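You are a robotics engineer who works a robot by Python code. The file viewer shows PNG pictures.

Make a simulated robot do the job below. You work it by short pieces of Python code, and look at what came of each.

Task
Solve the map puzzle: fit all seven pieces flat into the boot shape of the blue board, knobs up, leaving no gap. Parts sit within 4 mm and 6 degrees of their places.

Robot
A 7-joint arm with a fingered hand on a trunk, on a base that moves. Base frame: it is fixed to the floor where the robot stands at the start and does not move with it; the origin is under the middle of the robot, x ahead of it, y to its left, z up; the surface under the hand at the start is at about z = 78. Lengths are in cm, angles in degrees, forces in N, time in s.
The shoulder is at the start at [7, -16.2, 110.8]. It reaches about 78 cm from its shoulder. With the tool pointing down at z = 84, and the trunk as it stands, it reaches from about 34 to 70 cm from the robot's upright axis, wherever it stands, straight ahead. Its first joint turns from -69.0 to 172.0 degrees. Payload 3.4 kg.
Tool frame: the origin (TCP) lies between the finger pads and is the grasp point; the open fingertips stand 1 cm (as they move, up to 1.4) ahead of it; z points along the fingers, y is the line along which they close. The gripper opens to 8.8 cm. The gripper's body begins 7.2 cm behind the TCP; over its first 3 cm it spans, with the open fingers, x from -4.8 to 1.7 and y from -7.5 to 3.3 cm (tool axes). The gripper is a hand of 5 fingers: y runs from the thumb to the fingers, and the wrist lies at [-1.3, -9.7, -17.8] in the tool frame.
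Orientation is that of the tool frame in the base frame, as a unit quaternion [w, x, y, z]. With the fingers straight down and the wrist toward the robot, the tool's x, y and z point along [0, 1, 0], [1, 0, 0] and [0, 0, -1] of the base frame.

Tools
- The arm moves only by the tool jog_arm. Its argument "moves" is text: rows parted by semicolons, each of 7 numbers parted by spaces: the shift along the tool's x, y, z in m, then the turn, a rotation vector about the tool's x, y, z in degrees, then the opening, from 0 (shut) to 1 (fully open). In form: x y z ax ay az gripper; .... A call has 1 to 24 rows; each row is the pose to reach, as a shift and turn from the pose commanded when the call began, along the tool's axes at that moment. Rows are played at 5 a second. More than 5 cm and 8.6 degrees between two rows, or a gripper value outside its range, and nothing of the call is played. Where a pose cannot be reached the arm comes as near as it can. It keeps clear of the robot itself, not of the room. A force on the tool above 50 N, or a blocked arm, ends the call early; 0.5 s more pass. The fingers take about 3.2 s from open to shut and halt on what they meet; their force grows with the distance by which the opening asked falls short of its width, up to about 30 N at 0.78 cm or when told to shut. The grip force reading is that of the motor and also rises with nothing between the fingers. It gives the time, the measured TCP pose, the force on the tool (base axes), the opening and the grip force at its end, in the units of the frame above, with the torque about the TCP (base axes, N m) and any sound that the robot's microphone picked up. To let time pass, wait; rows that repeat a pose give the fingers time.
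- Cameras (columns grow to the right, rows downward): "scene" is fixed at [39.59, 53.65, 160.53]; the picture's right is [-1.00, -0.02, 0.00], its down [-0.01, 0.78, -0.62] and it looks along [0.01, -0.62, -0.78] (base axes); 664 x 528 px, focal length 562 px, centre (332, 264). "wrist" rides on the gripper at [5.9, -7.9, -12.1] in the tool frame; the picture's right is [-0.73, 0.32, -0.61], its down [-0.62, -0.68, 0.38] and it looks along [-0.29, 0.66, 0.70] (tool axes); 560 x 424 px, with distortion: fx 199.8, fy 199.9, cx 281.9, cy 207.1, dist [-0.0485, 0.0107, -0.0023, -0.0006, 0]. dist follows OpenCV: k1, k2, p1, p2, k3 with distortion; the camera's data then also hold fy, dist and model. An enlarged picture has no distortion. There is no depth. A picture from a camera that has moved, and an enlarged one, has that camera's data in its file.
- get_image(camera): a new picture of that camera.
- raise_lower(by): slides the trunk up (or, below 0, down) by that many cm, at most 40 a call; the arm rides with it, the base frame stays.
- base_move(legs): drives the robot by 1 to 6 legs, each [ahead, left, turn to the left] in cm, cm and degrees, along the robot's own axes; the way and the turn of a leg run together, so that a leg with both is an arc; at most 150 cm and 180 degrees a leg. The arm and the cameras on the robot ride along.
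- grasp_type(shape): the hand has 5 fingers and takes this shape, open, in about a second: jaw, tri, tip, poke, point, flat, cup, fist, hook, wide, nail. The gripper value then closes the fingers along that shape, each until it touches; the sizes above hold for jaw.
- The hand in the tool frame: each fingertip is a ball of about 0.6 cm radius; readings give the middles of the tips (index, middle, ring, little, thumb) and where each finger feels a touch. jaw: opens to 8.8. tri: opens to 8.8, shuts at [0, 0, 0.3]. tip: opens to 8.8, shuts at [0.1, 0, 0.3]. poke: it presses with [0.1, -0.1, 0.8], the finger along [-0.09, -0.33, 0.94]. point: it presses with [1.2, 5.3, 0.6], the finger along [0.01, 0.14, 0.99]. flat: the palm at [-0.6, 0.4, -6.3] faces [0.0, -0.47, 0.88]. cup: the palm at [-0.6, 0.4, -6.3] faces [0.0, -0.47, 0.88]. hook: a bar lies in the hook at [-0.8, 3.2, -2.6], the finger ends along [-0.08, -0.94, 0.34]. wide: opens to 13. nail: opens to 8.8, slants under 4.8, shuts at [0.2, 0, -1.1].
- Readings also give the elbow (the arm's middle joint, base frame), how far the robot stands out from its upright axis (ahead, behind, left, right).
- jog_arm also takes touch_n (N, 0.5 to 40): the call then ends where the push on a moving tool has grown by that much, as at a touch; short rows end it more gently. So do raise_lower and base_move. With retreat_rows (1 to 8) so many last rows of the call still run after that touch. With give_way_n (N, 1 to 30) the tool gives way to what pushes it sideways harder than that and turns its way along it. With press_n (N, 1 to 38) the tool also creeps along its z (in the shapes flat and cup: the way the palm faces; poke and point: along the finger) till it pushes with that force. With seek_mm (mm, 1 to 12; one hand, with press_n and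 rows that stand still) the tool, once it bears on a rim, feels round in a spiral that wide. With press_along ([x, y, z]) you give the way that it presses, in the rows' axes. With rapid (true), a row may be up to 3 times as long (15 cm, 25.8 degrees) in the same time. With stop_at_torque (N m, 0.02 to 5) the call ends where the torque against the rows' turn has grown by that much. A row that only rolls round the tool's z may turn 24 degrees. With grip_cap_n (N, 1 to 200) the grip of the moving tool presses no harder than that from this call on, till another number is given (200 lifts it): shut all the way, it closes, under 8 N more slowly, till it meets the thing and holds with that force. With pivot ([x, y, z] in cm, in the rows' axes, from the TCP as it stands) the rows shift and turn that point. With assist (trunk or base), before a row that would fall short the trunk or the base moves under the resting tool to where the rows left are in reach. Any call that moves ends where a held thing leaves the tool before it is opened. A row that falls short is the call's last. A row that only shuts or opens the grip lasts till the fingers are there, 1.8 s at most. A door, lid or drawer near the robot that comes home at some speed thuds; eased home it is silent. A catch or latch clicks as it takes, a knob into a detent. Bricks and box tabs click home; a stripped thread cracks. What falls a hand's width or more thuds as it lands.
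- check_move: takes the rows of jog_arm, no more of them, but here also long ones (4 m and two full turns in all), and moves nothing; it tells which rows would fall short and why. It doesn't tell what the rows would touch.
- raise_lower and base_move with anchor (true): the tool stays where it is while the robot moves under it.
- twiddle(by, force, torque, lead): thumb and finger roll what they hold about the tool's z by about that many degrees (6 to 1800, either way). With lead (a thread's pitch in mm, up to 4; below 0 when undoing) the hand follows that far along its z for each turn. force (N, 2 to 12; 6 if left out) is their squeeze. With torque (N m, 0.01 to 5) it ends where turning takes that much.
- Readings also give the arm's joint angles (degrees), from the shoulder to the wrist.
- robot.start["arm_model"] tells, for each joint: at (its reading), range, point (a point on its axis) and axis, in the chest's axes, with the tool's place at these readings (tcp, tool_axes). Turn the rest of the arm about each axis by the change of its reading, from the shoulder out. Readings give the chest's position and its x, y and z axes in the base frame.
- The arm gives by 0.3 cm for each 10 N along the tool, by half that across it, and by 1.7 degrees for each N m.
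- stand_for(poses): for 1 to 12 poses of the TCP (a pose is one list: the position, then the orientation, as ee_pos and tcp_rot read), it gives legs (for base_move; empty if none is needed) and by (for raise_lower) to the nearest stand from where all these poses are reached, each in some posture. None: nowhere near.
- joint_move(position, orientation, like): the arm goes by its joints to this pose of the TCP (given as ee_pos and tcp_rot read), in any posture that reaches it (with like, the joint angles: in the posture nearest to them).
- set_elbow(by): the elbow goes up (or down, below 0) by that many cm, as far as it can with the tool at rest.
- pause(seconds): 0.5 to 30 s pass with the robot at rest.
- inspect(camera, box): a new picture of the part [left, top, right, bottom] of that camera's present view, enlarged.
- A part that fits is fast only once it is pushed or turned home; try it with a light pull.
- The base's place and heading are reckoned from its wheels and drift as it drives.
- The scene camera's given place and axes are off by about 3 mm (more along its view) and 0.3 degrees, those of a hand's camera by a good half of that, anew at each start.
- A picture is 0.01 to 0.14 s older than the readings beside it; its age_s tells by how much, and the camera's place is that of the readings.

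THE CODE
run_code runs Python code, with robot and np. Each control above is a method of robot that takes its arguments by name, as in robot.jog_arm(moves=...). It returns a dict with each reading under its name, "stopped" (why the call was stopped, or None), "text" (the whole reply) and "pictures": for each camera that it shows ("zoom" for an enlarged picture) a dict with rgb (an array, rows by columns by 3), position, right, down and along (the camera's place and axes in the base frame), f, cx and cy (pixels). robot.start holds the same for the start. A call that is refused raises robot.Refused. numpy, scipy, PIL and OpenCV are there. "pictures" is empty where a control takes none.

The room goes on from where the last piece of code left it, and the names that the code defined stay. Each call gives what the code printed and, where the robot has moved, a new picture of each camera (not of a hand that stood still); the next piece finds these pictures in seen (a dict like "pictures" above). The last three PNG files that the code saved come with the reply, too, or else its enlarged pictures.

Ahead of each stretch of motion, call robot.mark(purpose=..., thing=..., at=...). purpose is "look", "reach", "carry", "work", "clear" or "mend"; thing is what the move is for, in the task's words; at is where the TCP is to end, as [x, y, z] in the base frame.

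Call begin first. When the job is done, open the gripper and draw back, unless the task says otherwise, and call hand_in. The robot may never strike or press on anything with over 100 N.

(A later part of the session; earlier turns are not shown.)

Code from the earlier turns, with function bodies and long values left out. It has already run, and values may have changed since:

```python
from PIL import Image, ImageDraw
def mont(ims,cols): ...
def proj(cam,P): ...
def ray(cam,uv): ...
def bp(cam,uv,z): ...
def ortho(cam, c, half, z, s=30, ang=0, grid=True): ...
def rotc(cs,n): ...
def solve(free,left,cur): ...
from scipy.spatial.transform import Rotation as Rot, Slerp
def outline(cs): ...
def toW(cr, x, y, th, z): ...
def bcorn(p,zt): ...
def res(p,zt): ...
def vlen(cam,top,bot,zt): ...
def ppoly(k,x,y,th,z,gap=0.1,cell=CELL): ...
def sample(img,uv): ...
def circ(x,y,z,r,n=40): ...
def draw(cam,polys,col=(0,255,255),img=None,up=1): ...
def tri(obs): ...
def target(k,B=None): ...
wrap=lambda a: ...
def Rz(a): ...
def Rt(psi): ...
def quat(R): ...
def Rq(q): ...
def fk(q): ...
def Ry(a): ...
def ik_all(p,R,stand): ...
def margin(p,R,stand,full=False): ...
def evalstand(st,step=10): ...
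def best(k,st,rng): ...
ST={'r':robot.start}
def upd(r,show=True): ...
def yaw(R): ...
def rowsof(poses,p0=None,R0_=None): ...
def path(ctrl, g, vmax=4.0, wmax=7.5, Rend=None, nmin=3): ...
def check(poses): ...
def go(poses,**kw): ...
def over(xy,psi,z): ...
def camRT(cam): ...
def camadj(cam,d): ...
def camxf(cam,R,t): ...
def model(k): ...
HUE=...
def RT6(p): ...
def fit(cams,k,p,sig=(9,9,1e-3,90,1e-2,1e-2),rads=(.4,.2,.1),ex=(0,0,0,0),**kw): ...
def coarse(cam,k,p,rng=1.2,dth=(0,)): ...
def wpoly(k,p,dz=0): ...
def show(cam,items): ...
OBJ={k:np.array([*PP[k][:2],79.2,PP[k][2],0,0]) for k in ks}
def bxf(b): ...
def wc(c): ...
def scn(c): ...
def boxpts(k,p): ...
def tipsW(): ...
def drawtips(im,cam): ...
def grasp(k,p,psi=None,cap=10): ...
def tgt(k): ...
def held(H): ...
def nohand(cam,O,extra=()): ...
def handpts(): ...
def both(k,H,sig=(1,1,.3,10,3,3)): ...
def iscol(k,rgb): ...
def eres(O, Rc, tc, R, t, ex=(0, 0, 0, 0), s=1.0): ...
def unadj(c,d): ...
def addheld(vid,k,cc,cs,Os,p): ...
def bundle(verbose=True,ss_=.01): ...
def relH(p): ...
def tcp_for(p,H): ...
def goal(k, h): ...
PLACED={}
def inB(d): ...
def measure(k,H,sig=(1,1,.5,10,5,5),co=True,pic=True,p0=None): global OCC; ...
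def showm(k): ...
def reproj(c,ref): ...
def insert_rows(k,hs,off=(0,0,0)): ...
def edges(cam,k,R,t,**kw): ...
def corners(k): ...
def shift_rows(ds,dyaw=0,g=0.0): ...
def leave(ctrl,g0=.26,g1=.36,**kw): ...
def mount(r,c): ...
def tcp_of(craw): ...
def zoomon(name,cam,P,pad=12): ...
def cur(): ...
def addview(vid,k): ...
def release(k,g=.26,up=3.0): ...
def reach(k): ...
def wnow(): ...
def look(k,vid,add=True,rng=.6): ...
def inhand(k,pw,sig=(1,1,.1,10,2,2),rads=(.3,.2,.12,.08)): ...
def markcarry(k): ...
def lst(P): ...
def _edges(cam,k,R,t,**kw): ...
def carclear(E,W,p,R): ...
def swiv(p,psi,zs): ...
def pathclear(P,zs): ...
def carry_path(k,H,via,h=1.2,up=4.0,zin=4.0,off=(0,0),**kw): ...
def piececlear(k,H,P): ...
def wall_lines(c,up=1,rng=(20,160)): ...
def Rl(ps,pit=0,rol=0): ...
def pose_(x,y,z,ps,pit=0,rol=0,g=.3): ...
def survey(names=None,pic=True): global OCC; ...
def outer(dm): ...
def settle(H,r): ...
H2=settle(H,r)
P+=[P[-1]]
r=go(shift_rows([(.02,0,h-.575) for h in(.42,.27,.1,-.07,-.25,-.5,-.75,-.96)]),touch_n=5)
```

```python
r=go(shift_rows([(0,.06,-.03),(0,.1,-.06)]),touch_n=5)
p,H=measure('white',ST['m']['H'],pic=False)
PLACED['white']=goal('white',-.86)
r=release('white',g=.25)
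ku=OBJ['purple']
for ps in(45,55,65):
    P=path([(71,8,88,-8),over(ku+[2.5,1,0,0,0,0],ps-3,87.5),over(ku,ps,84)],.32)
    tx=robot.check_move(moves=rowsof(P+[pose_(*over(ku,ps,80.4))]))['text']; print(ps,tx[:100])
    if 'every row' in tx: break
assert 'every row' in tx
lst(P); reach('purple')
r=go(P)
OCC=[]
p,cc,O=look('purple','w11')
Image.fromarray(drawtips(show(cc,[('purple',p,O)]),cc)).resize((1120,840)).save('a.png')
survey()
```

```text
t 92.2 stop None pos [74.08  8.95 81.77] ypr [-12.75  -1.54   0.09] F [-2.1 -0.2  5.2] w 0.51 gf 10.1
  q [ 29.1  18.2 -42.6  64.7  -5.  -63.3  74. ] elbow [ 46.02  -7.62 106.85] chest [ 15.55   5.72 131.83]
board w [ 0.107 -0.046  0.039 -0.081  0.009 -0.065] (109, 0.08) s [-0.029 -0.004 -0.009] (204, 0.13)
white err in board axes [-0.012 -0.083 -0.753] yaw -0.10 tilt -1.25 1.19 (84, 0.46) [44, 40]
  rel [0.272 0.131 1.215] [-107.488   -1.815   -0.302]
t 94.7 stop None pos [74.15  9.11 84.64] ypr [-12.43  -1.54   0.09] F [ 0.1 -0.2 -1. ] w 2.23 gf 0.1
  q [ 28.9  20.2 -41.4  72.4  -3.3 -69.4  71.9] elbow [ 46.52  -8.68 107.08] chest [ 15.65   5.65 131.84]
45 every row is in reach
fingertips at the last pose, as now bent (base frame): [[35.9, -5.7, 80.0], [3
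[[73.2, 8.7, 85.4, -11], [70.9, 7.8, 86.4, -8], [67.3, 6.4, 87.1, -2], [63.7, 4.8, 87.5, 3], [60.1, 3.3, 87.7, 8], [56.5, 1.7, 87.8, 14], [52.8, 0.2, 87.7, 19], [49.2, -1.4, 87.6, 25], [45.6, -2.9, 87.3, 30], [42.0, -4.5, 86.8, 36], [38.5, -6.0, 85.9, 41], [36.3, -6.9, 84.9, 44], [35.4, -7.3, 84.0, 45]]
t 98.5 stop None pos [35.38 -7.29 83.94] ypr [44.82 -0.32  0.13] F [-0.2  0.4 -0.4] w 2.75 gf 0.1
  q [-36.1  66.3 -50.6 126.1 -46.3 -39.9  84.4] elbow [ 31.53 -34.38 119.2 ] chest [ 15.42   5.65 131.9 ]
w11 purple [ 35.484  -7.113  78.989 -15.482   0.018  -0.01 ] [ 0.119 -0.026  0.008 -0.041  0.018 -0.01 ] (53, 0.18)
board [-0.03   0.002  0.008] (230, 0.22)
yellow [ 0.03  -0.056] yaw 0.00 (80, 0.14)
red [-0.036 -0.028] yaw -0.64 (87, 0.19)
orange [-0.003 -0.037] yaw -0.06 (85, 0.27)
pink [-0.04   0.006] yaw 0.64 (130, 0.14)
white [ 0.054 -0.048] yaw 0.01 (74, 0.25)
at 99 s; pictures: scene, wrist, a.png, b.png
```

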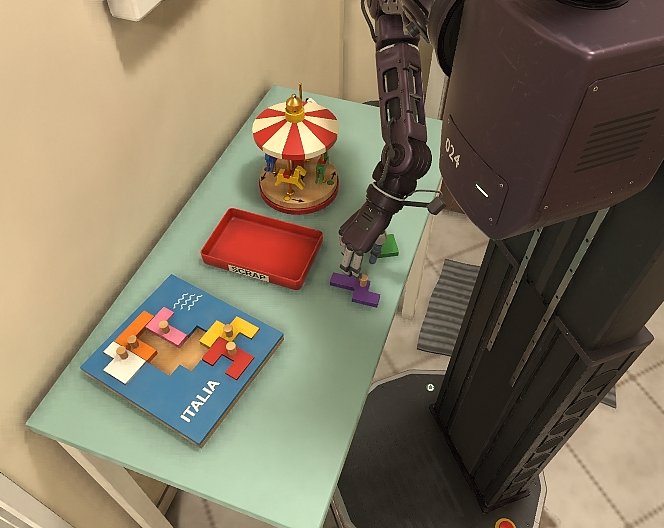

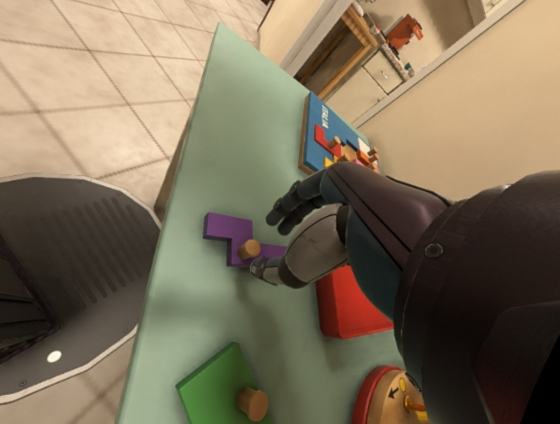

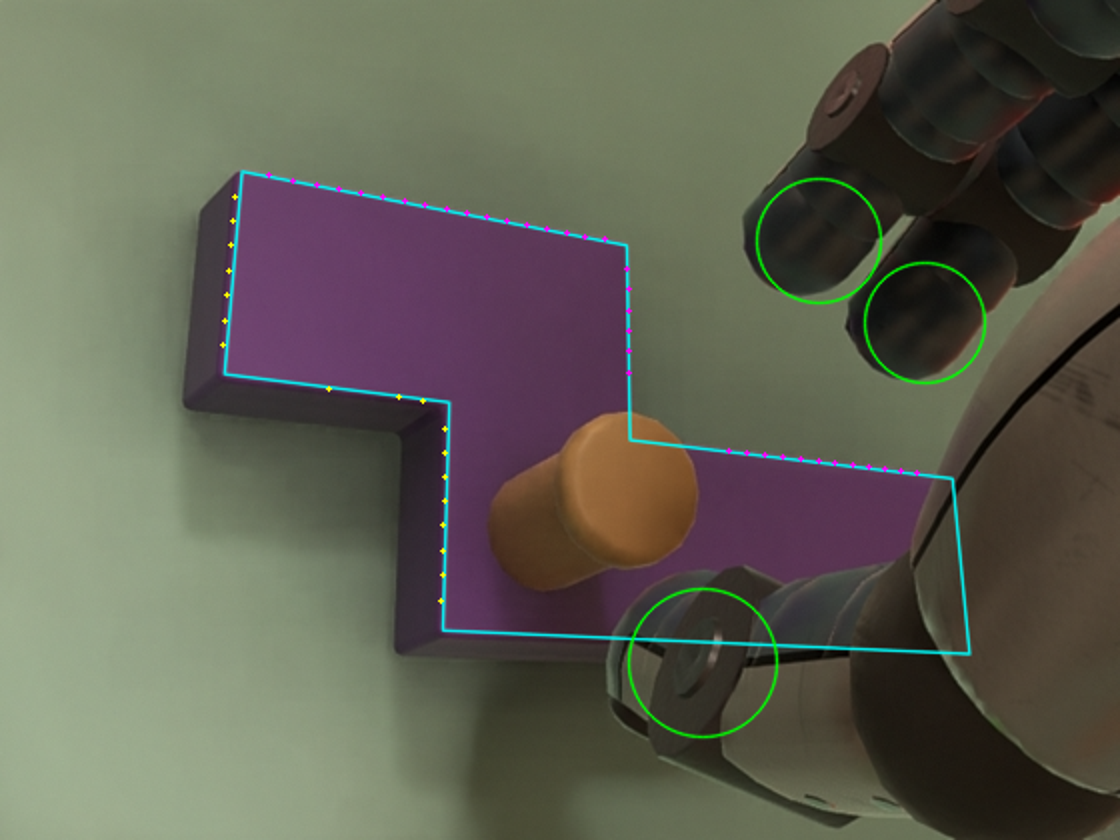

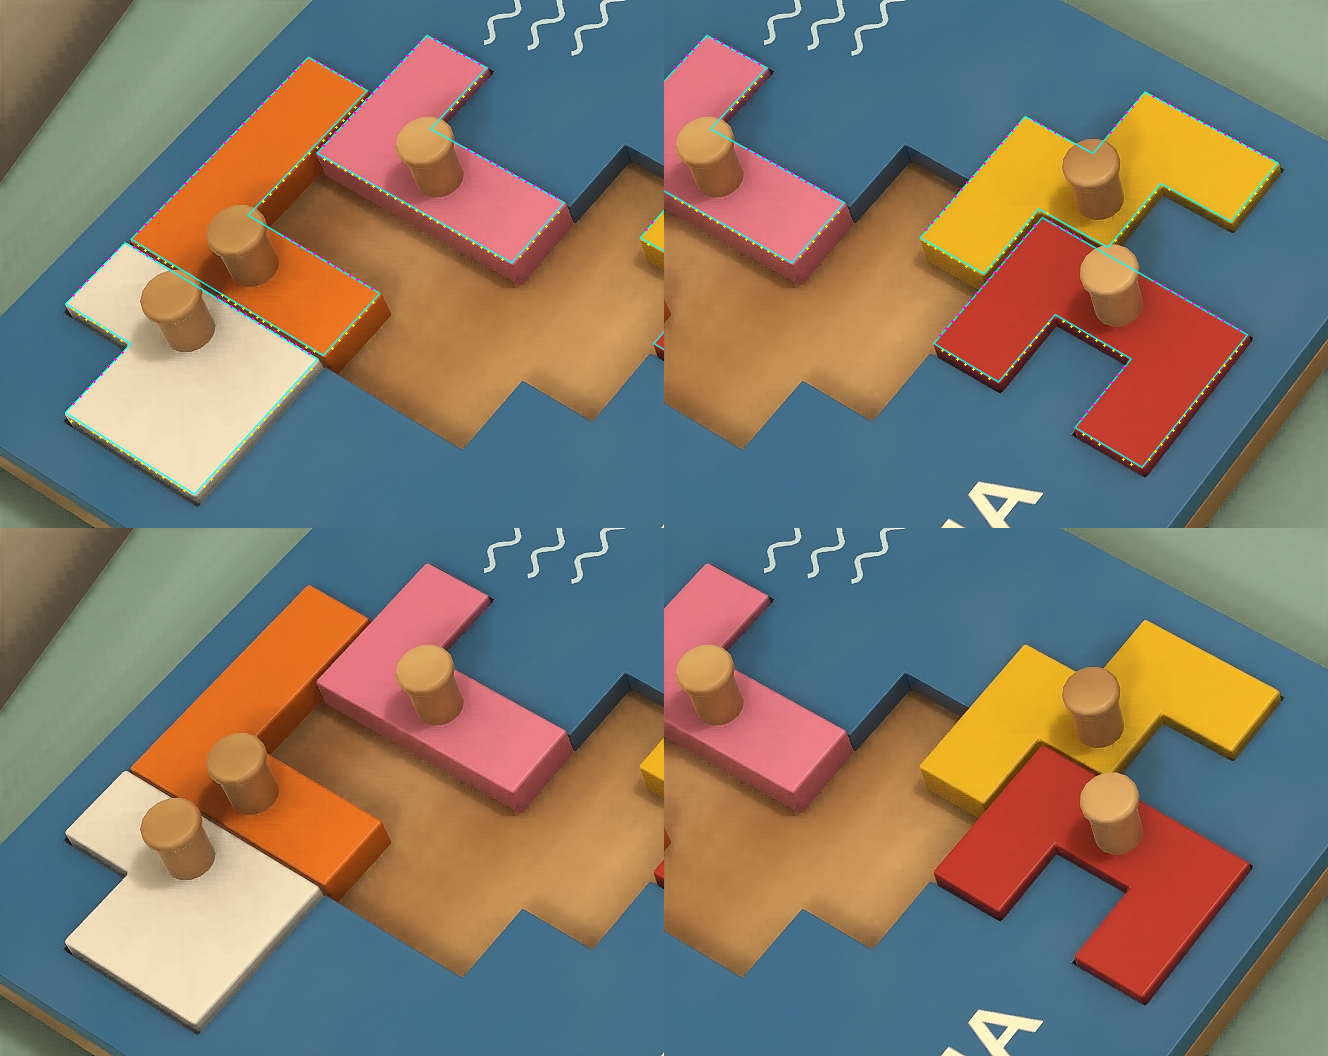

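```python
HUE['purple']=(250,338,.14)
r=grasp('purple',p)
p3,H=inhand('purple',p)
def settle(H,r):
    f=np.array(r['fingertips']); a=3.2 if f[0,1]>f[1,1] else -2.0
    return (Rot.from_euler('z',-a,degrees=True).as_matrix()@H[0],H[1])
H2=settle(H,r)
P=carry_path('purple',H2,[(40,-5,88.5,.2),(62,5,88.5,.85)],h=3.1,up=5,zin=1.5,vmax=3.5,wmax=7.5); P+=[P[-1]]
check(P); lst(P); piececlear('purple',H2,P)
```

```text
t 101.4 stop None pos [35.37 -7.17 80.39] ypr [44.87  0.06 -0.15] F [-0.5  0.1  0.8] w 0.63 gf 9.8
  q [-33.7  60.4 -50.8 117.8 -47.3 -35.7  84.1] elbow [ 29.91 -33.59 116.4 ] chest [ 15.41   5.65 131.9 ]
[ 0.82  0.8   0.29 -0.82  0.69  0.21  0.06 -0.95  0.16]
{'mean force': [0.1, 0.11, 0.1], 'touch': [[0.53, 0.5, 0.37], [-0.48, 0.48, 0.46], None, None, [0.15, -0.59, 0.26]], "joints allow a turn about the tool's z of": [90.0, -80.0]}
inhand purple [ 35.577  -7.004  79.061 -16.898   1.189  -1.68 ] (50, 0.18) rel [0.101 0.252 1.388] [-61.827   1.362  -1.578]
15 rows: every row is in reach
fingertips at the last pose, as now bent (base frame): [[67.6, 8.4, 85.2], [68.3, 7.0, 85.2], [67.6, 5.1, 90.6], [68.1, 4.3, 91.1], [66.4, 6.8, 85.3]]
[[35.5, -7.2, 81.6, 45], [35.8, -7.1, 83.8, 45], [37.4, -6.3, 86.7, 44], [40.3, -4.9, 87.8, 42], [43.4, -3.5, 88.2, 40], [46.5, -2.1, 88.4, 39], [49.6, -0.6, 88.5, 37], [52.7, 0.8, 88.5, 36], [55.8, 2.2, 88.5, 34], [59.0, 3.6, 88.4, 33], [62.1, 5.0, 88.2, 31], [65.2, 6.3, 87.8, 30], [67.1, 7.1, 86.8, 29], [67.5, 7.3, 85.7, 29], [67.5, 7.3, 85.7, 29]]
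carousel, low z, wall [(16.3, 78.9, 34.1), (16.3, 81.1, 33.8), (16.6, 84.0, 32.6), (17.4, 85.1, 30.3), (18.5, 85.5, 27.8), (20.0, 85.7, 25.3), (21.8, 85.8, 22.8), (23.8, 85.8, 20.2), (26.0, 85.8, 17.7), (28.4, 85.8, 15.1), (30.9, 85.6, 12.6), (33.5, 85.2, 10.1), (35.0, 84.2, 8.5), (35.4, 83.2, 8.2), (35.4, 83.2, 8.2)]
at 101 s; pictures: scene, wrist, a.png
```

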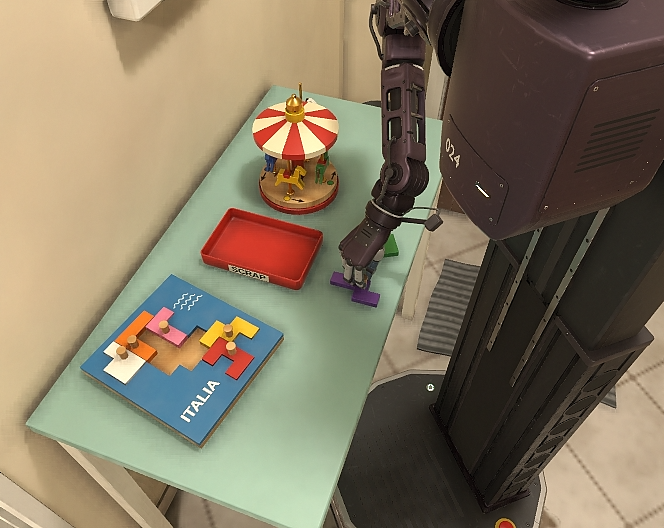

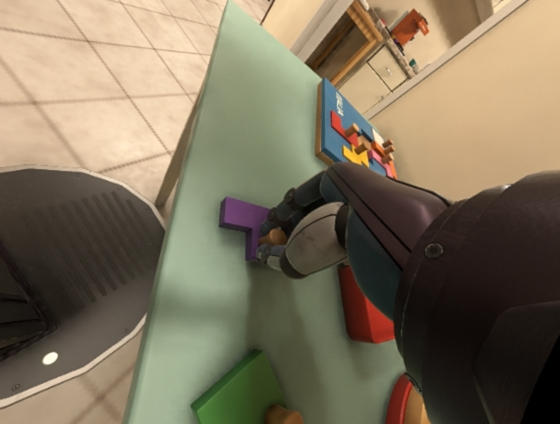

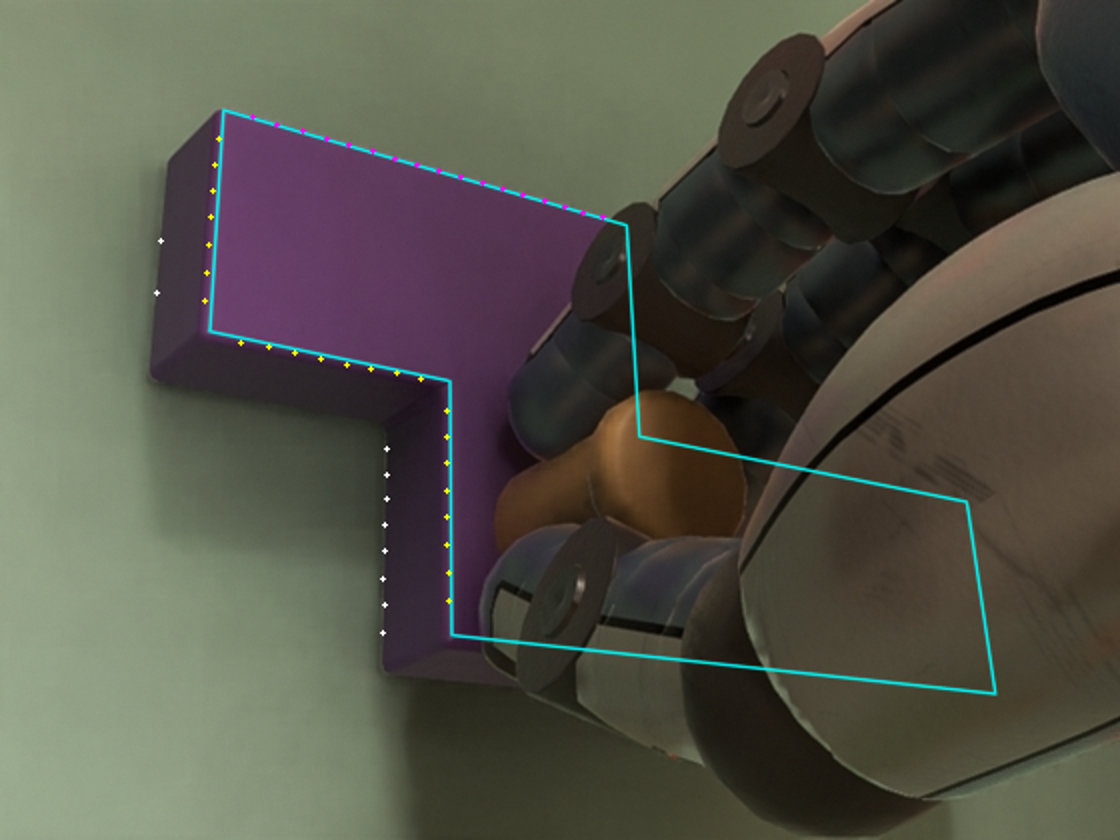

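```python
markcarry('purple')
H2=(Rot.from_euler('z',-1,degrees=True).as_matrix()@H[0],H[1])
P=carry_path('purple',H2,[(40,-5,88.5,.2),(62,5,88.5,.85)],h=3.1,up=5,zin=1.5,vmax=3.5,wmax=7.5); P+=[P[-1]]
r=go(P); print(np.array(r['fingertips'])[[0,1,4]].ravel(),r.get('touch'))
p,H=measure('purple',H2,pic=False); showm('purple'); print(corners('purple').round(2).T)
```

```text
t 105.2 stop None pos [67.27  7.36 85.55] ypr [31.18 -1.6  -0.28] F [-0.6 -0.7 -0.1] w 0.54 gf 9.5
  q [ 23.7  42.1 -52.7  94.1  18.6 -47.4  43.3] elbow [ 45.49 -20.14 110.09] chest [ 15.61   5.66 131.87]
[ 0.71  0.73  0.28 -0.76  0.79  0.47 -0.07 -0.93  0.18] [[0.49, 0.5, 0.28], [-0.47, 0.52, 0.24], None, None, [0.01, -0.59, 0.08]]
board w [ 0.051 -0.076  0.042 -0.037  0.002  0.035] (108, 0.08) s [-0.026  0.007  0.036] (287, 0.18)
purple err in board axes [-0.175 -0.131  2.919] yaw 2.70 tilt 1.71 -1.73 (147, 0.29) [64, 83]
  rel [0.091 0.129 1.332] [-58.402   2.863  -3.136]
[[-0.27 -0.16 -0.15 -0.27 -0.27 -0.37 -0.38 -0.26]
 [ 0.11  0.11 -0.22 -0.22 -0.34 -0.34 -0.12 -0.12]
 [ 2.71  2.78  2.99  2.91  2.99  2.92  2.78  2.85]]
at 105 s; pictures: scene, wrist, a.png, b.png
```

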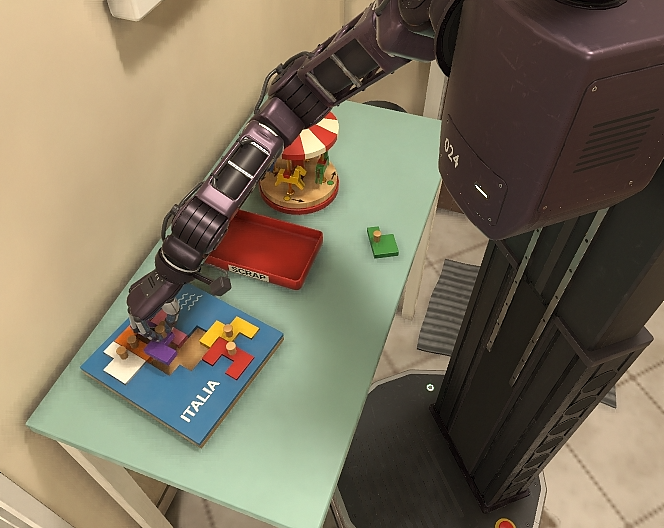

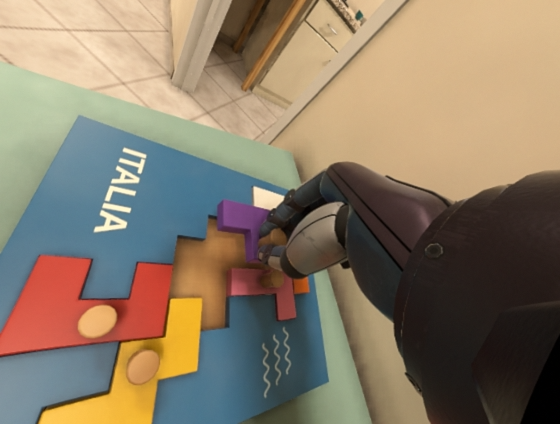

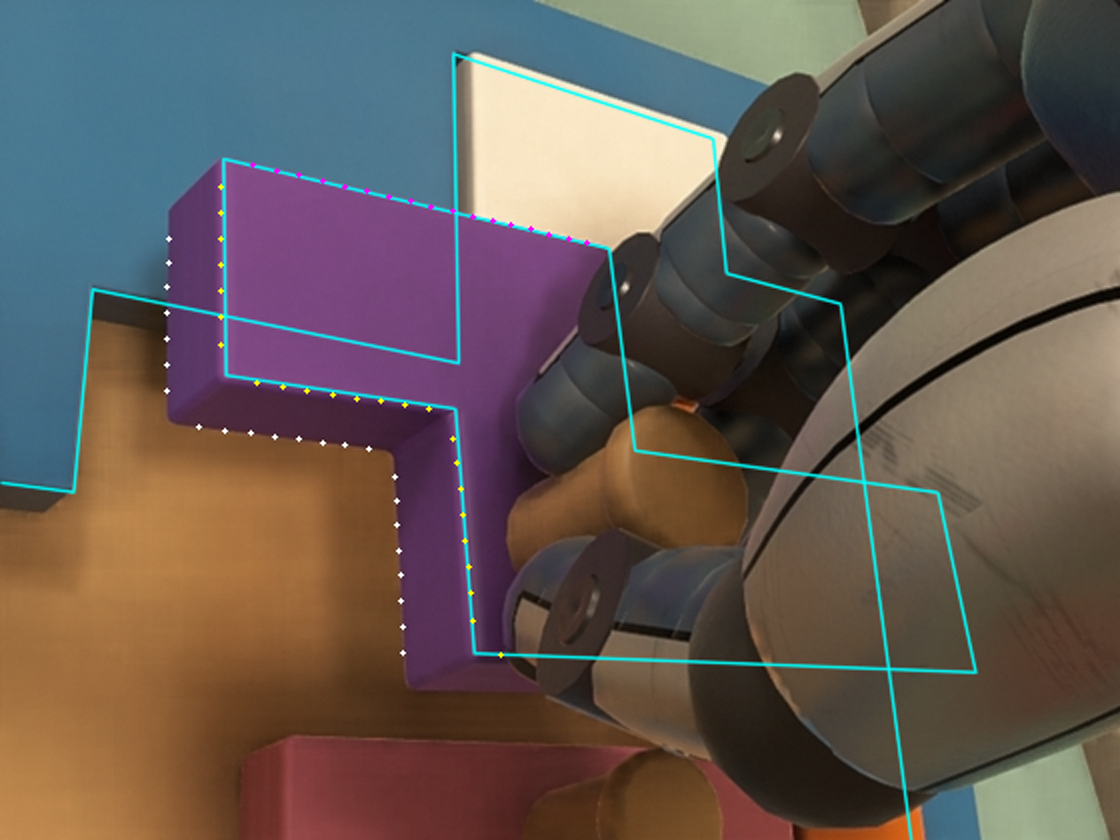

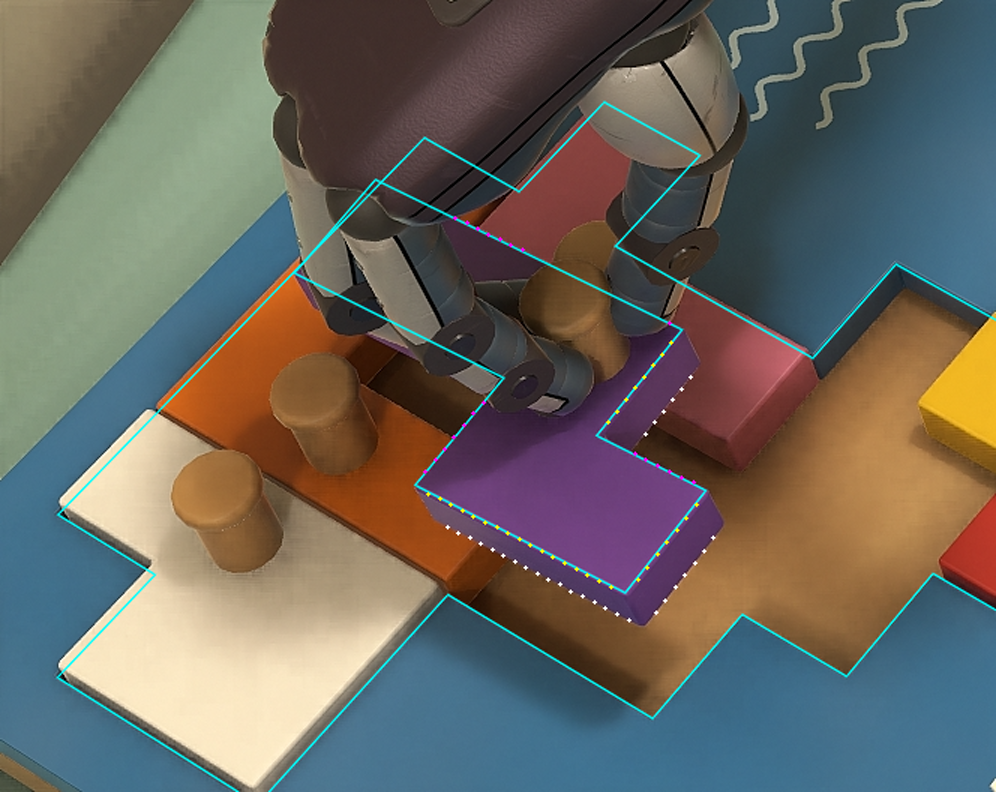

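```python
r=go(insert_rows('purple',[2.6,1.8,1.0,.62,.55,.55],off=(.025,0,0.1))); print(np.array(r['fingertips'])[[0,1,4]].ravel())
p,H=measure('purple',ST['m']['H'],pic=False); showm('purple'); print(corners('purple').round(2).T)
```

```text
t 106.6 stop None pos [67.3   7.39 83.21] ypr [28.28 -4.28 -0.91] F [0.  0.7 0.1] w 0.49 gf 10.2
  q [ 20.1  38.8 -50.7  89.9  10.3 -44.   47.5] elbow [ 44.25 -19.28 108.4 ] chest [ 15.61   5.66 131.87]
[ 0.71  0.73  0.28 -0.79  0.65  0.34  0.03 -1.01  0.2 ]
board w [ 0.163  0.025  0.081  0.054 -0.002 -0.018] (96, 0.22) s [-0.026  0.01   0.043] (260, 0.18)
purple err in board axes [-0.082 -0.114  0.572] yaw 0.34 tilt -0.26 3.02 (132, 0.4) [50, 82]
  rel [0.114 0.065 1.308] [-57.9     2.755  -0.306]
[[-0.08 -0.07 -0.07 -0.08 -0.08 -0.1  -0.1  -0.08]
 [-0.02 -0.01 -0.06 -0.06 -0.07 -0.08 -0.05 -0.05]
 [ 0.66  0.54  0.51  0.64  0.63  0.74  0.76  0.64]]
at 107 s; pictures: scene, wrist, a.png, b.png
```

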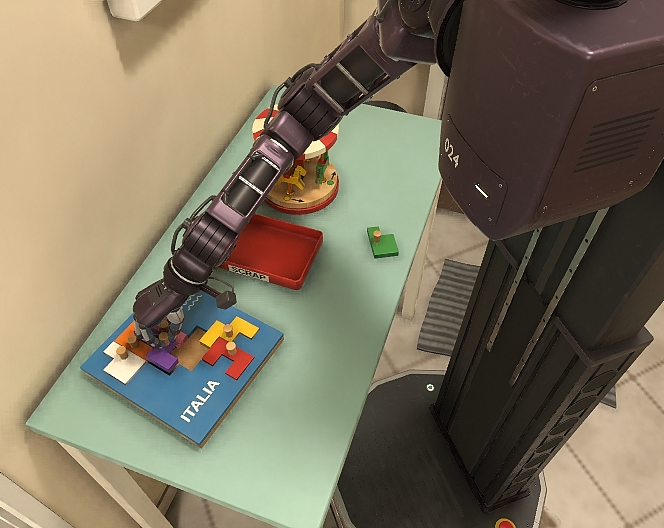

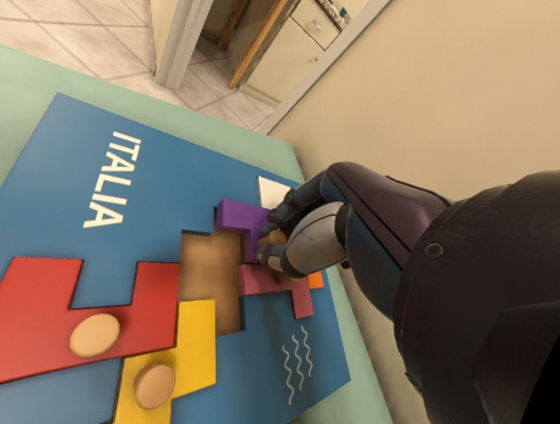

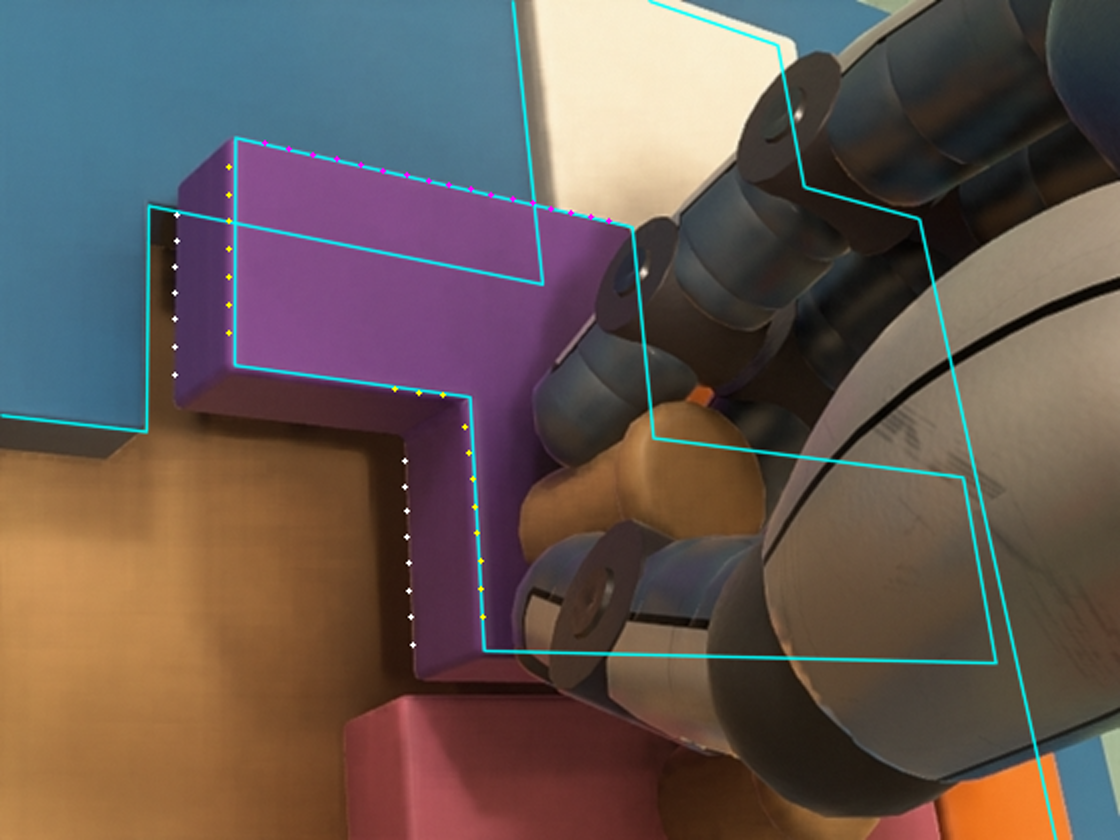

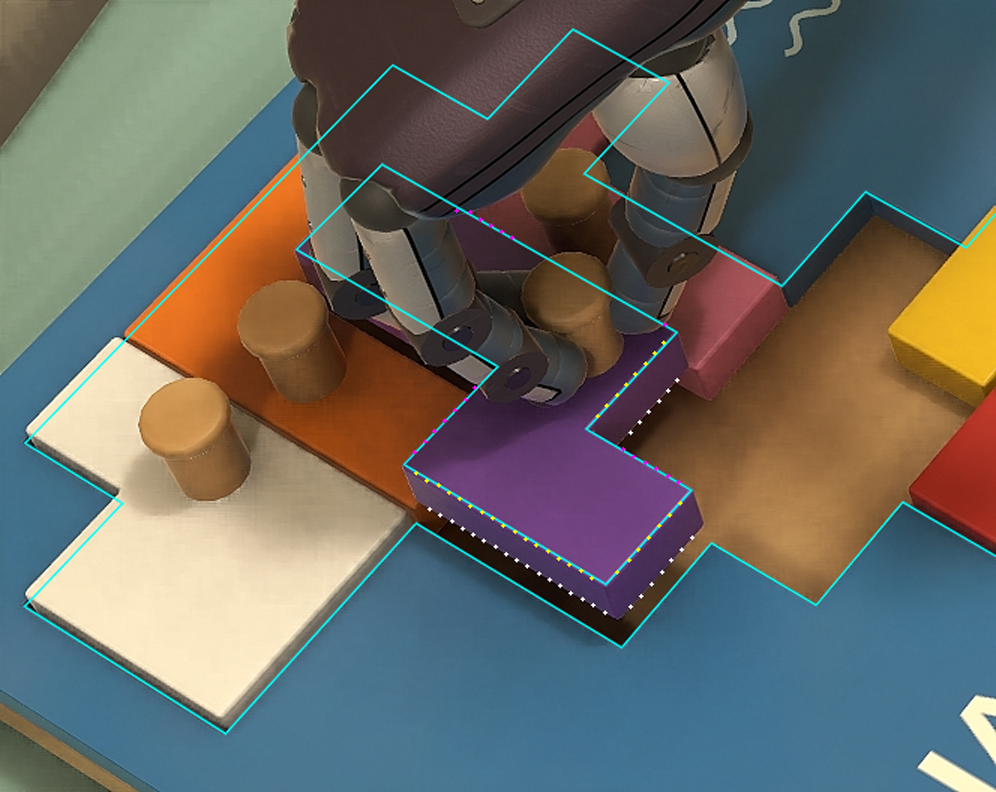

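```python
p,H=measure('purple',H,pic=False)
r=go(insert_rows('purple',[.52,.46,.46],off=(.025,0,0.1))); print(np.array(r['fingertips'])[[0,1,4]].ravel())
p,H=measure('purple',ST['m']['H'],pic=False); showm('purple'); print(corners('purple').round(2).T)
```

```text
board w [ 0.162  0.027  0.079  0.056 -0.012 -0.026] (111, 0.22) s [-0.026  0.011  0.049] (260, 0.18)
purple err in board axes [-0.081 -0.115  0.572] yaw 0.34 tilt -0.25 3.10 (134, 0.37) [51, 83]
  rel [0.116 0.065 1.31 ] [-57.901   2.754  -0.236]
t 107.5 stop None pos [67.78  7.38 82.99] ypr [28.02 -1.42 -2.36] F [-0.1 -0.1  0.2] w 0.52 gf 10.7
  q [ 22.4  37.7 -52.1  88.6  12.6 -47.6  45.6] elbow [ 44.92 -18.22 108.87] chest [ 15.6    5.67 131.87]
[ 0.71  0.73  0.28 -0.7   0.7   0.32  0.03 -1.01  0.2 ]
board w [ 0.061 -0.052  0.051  0.046  0.01  -0.005] (124, 0.15) s [-0.027  0.011  0.048] (233, 0.21)
purple err in board axes [-0.009  0.083  0.428] yaw -1.44 tilt 0.18 -0.60 (120, 0.32) [55, 65]
  rel [0.165 0.087 1.323] [-59.324   3.006  -0.638]
[[ 0.01 -0.04 -0.04  0.02  0.02  0.08  0.07  0.01]
 [-0.08 -0.08  0.1   0.1   0.16  0.16  0.04  0.04]
 [ 0.4   0.42  0.44  0.42  0.43  0.4   0.39  0.41]]
at 108 s; pictures: scene, wrist, a.png, b.png
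```

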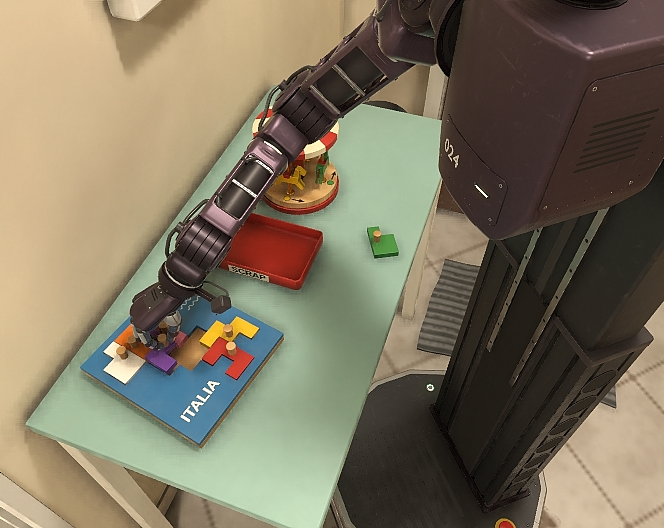

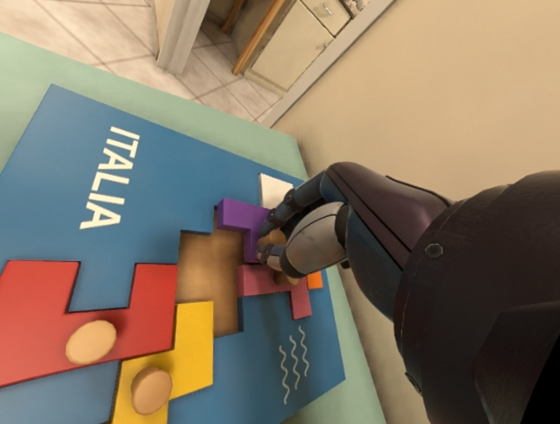

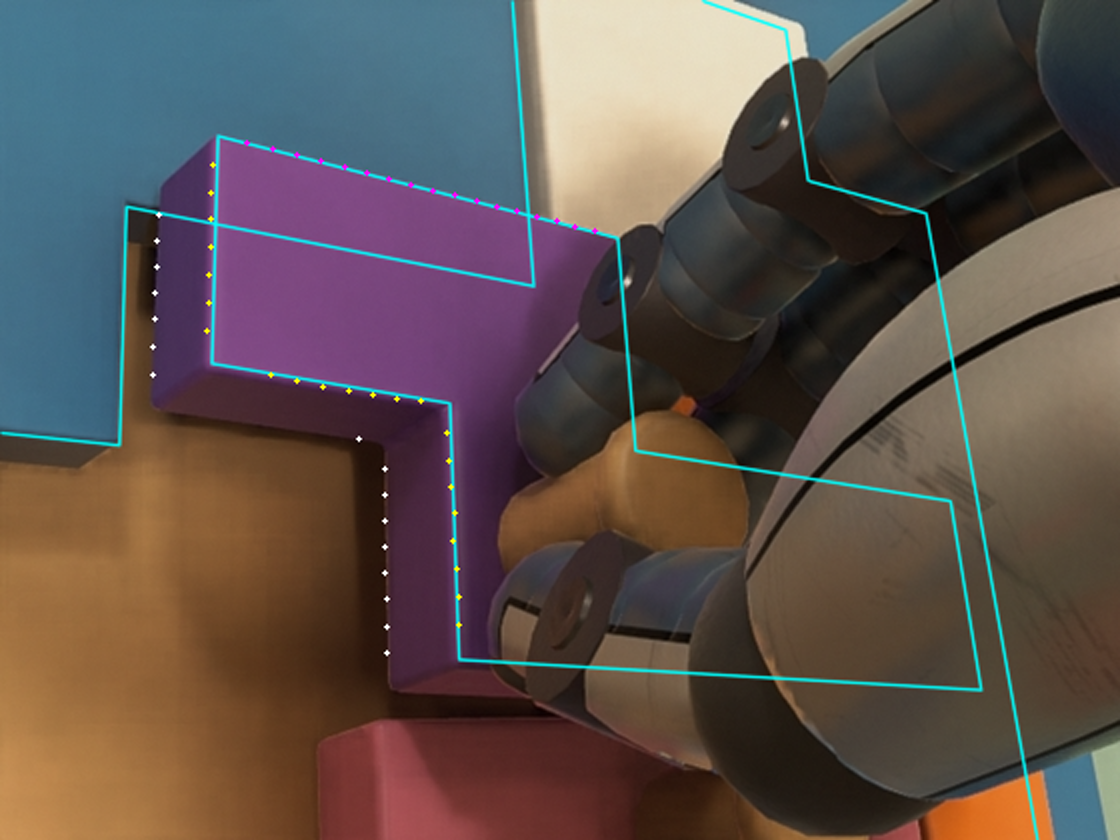

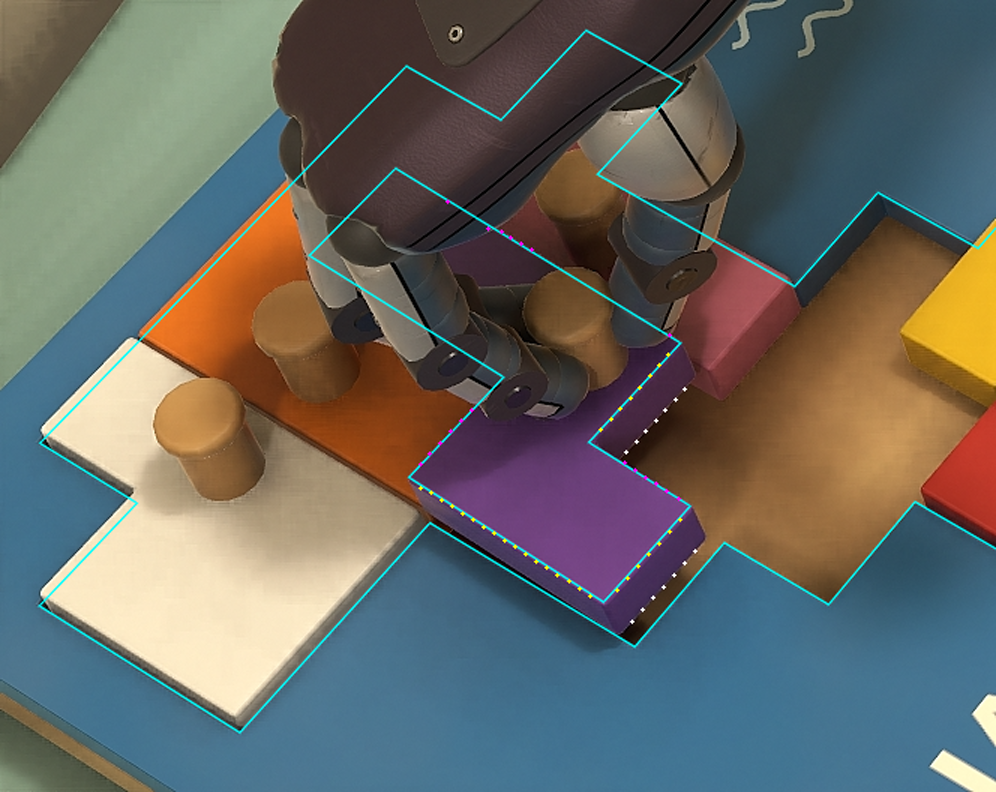

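```python
P=shift_rows([(.035,-.06,0),(.035,-.06,-.03),(.035,-.06,-.12),(.035,-.06,-.22),(.035,-.06,-.3)],dyaw=1.5)
r=go(P,touch_n=3); print(np.array(r['fingertips'])[[0,1,4]].ravel())
p,H=measure('purple',ST['m']['H'],pic=False); showm('purple'); print(corners('purple').round(2).T)
```

```text
t 108.7 stop None pos [67.67  7.28 82.71] ypr [29.77 -1.32 -2.28] F [ 0.7  0.2 -0.6] w 0.52 gf 10.2
  q [ 22.8  38.2 -52.8  88.   14.1 -45.9  43.9] elbow [ 45.03 -18.35 108.94] chest [ 15.61   5.68 131.87]
[ 0.71  0.73  0.28 -0.7   0.7   0.32  0.03 -1.01  0.2 ]
board w [ 0.02  -0.019  0.008  0.005 -0.062  0.009] (116, 0.15) s [-0.026  0.013  0.053] (238, 0.18)
purple err in board axes [0.015 0.02  0.224] yaw 0.25 tilt 0.27 -0.44 (132, 0.33) [51, 81]
  rel [0.166 0.088 1.332] [-59.453   2.851  -0.487]
[[ 0.    0.01  0.01  0.    0.   -0.01 -0.01  0.  ]
 [ 0.04  0.04  0.01  0.01 -0.01 -0.01  0.02  0.02]
 [ 0.19  0.2   0.24  0.22  0.23  0.21  0.19  0.21]]
at 109 s; pictures: scene, wrist, a.png, b.png
```

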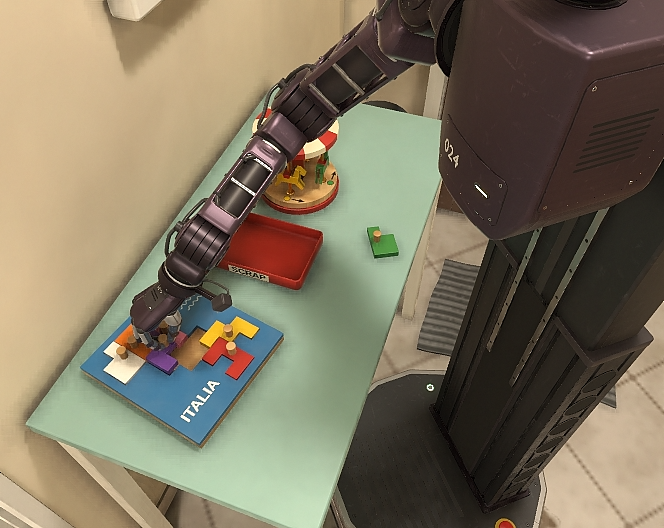

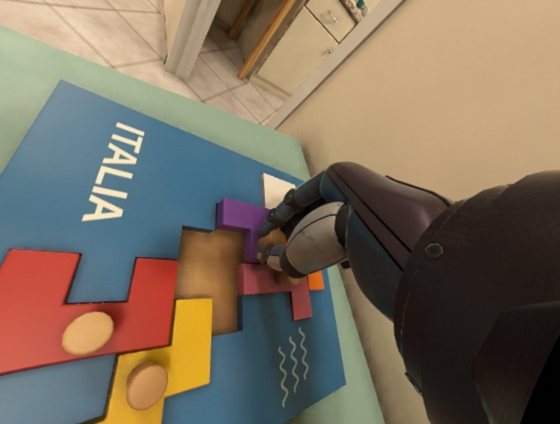

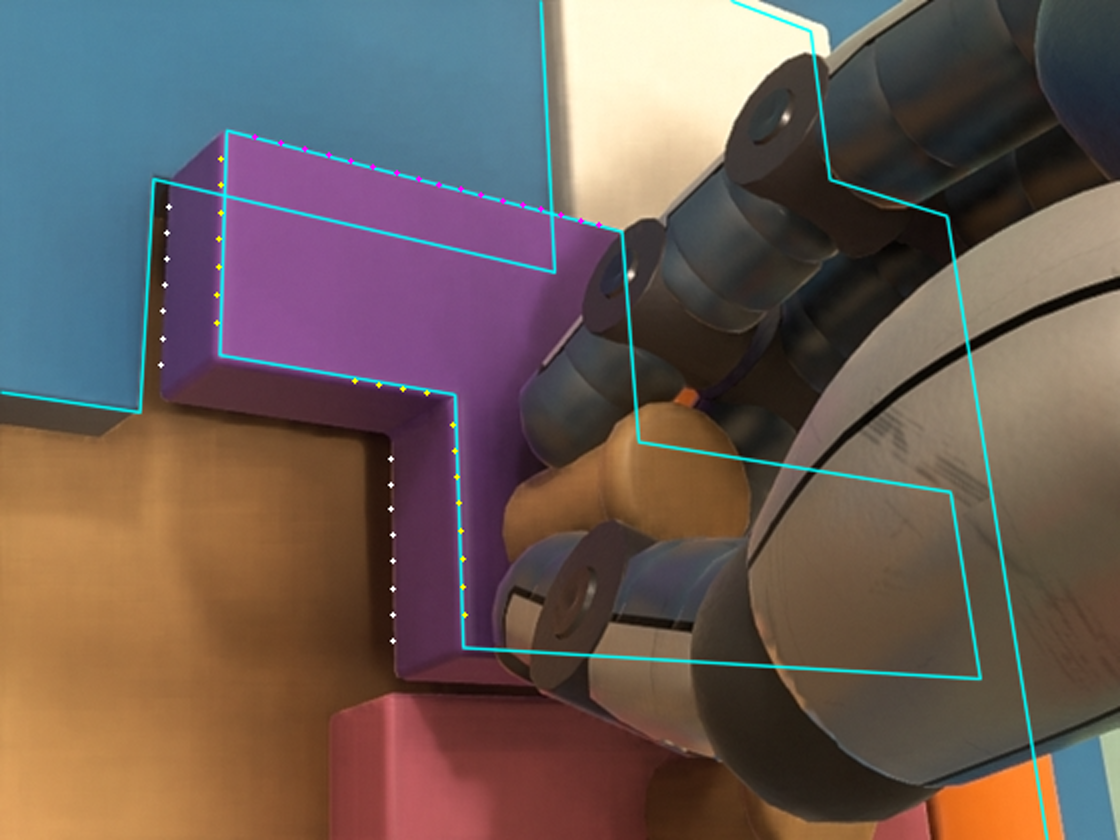

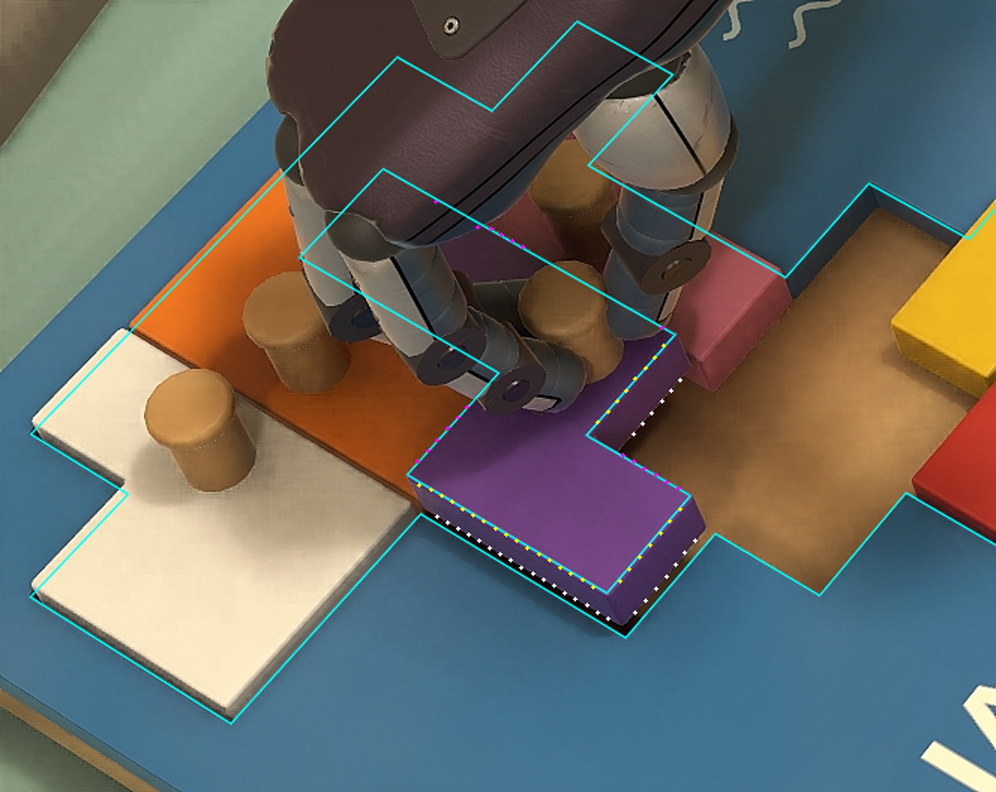

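```python
r=go(shift_rows([(.01,0,h-.2) for h in(.08,-.08,-.25,-.5,-.72,-.9)]),touch_n=5); print(r.get('touch'))
p,H=measure('purple',ST['m']['H'],pic=False); showm('purple'); print(corners('purple').round(2).T)
```

```text
t 110.4 stop None pos [67.73  7.32 81.66] ypr [29.61 -1.33 -2.28] F [-1.3  0.6  3.2] w 0.53 gf 9.2
  q [ 22.5  37.1 -52.8  85.3  13.4 -43.9  43.7] elbow [ 44.81 -17.57 108.64] chest [ 15.61   5.75 131.84]
[[0.5, 0.42, 0.28], [-0.44, 0.34, 0.42], None, None, [0.07, -0.52, 0.18]]
board w [0.063 0.04  0.177 0.113 0.288 0.093] (204, 0.4) s [-0.026  0.012  0.046] (208, 0.19)
purple err in board axes [ 0.054 -0.001 -0.95 ] yaw -0.14 tilt -0.49 -0.54 (95, 0.32) [39, 56]
  rel [0.171 0.081 1.24 ] [-59.674   2.49   -0.483]
[[ 0.07  0.06  0.06  0.07  0.07  0.07  0.07  0.07]
 [-0.03 -0.03 -0.01 -0.01 -0.   -0.   -0.02 -0.02]
 [-0.91 -0.89 -0.95 -0.97 -0.99 -1.01 -0.97 -0.95]]
at 110 s; pictures: scene, wrist, a.png, b.png
```

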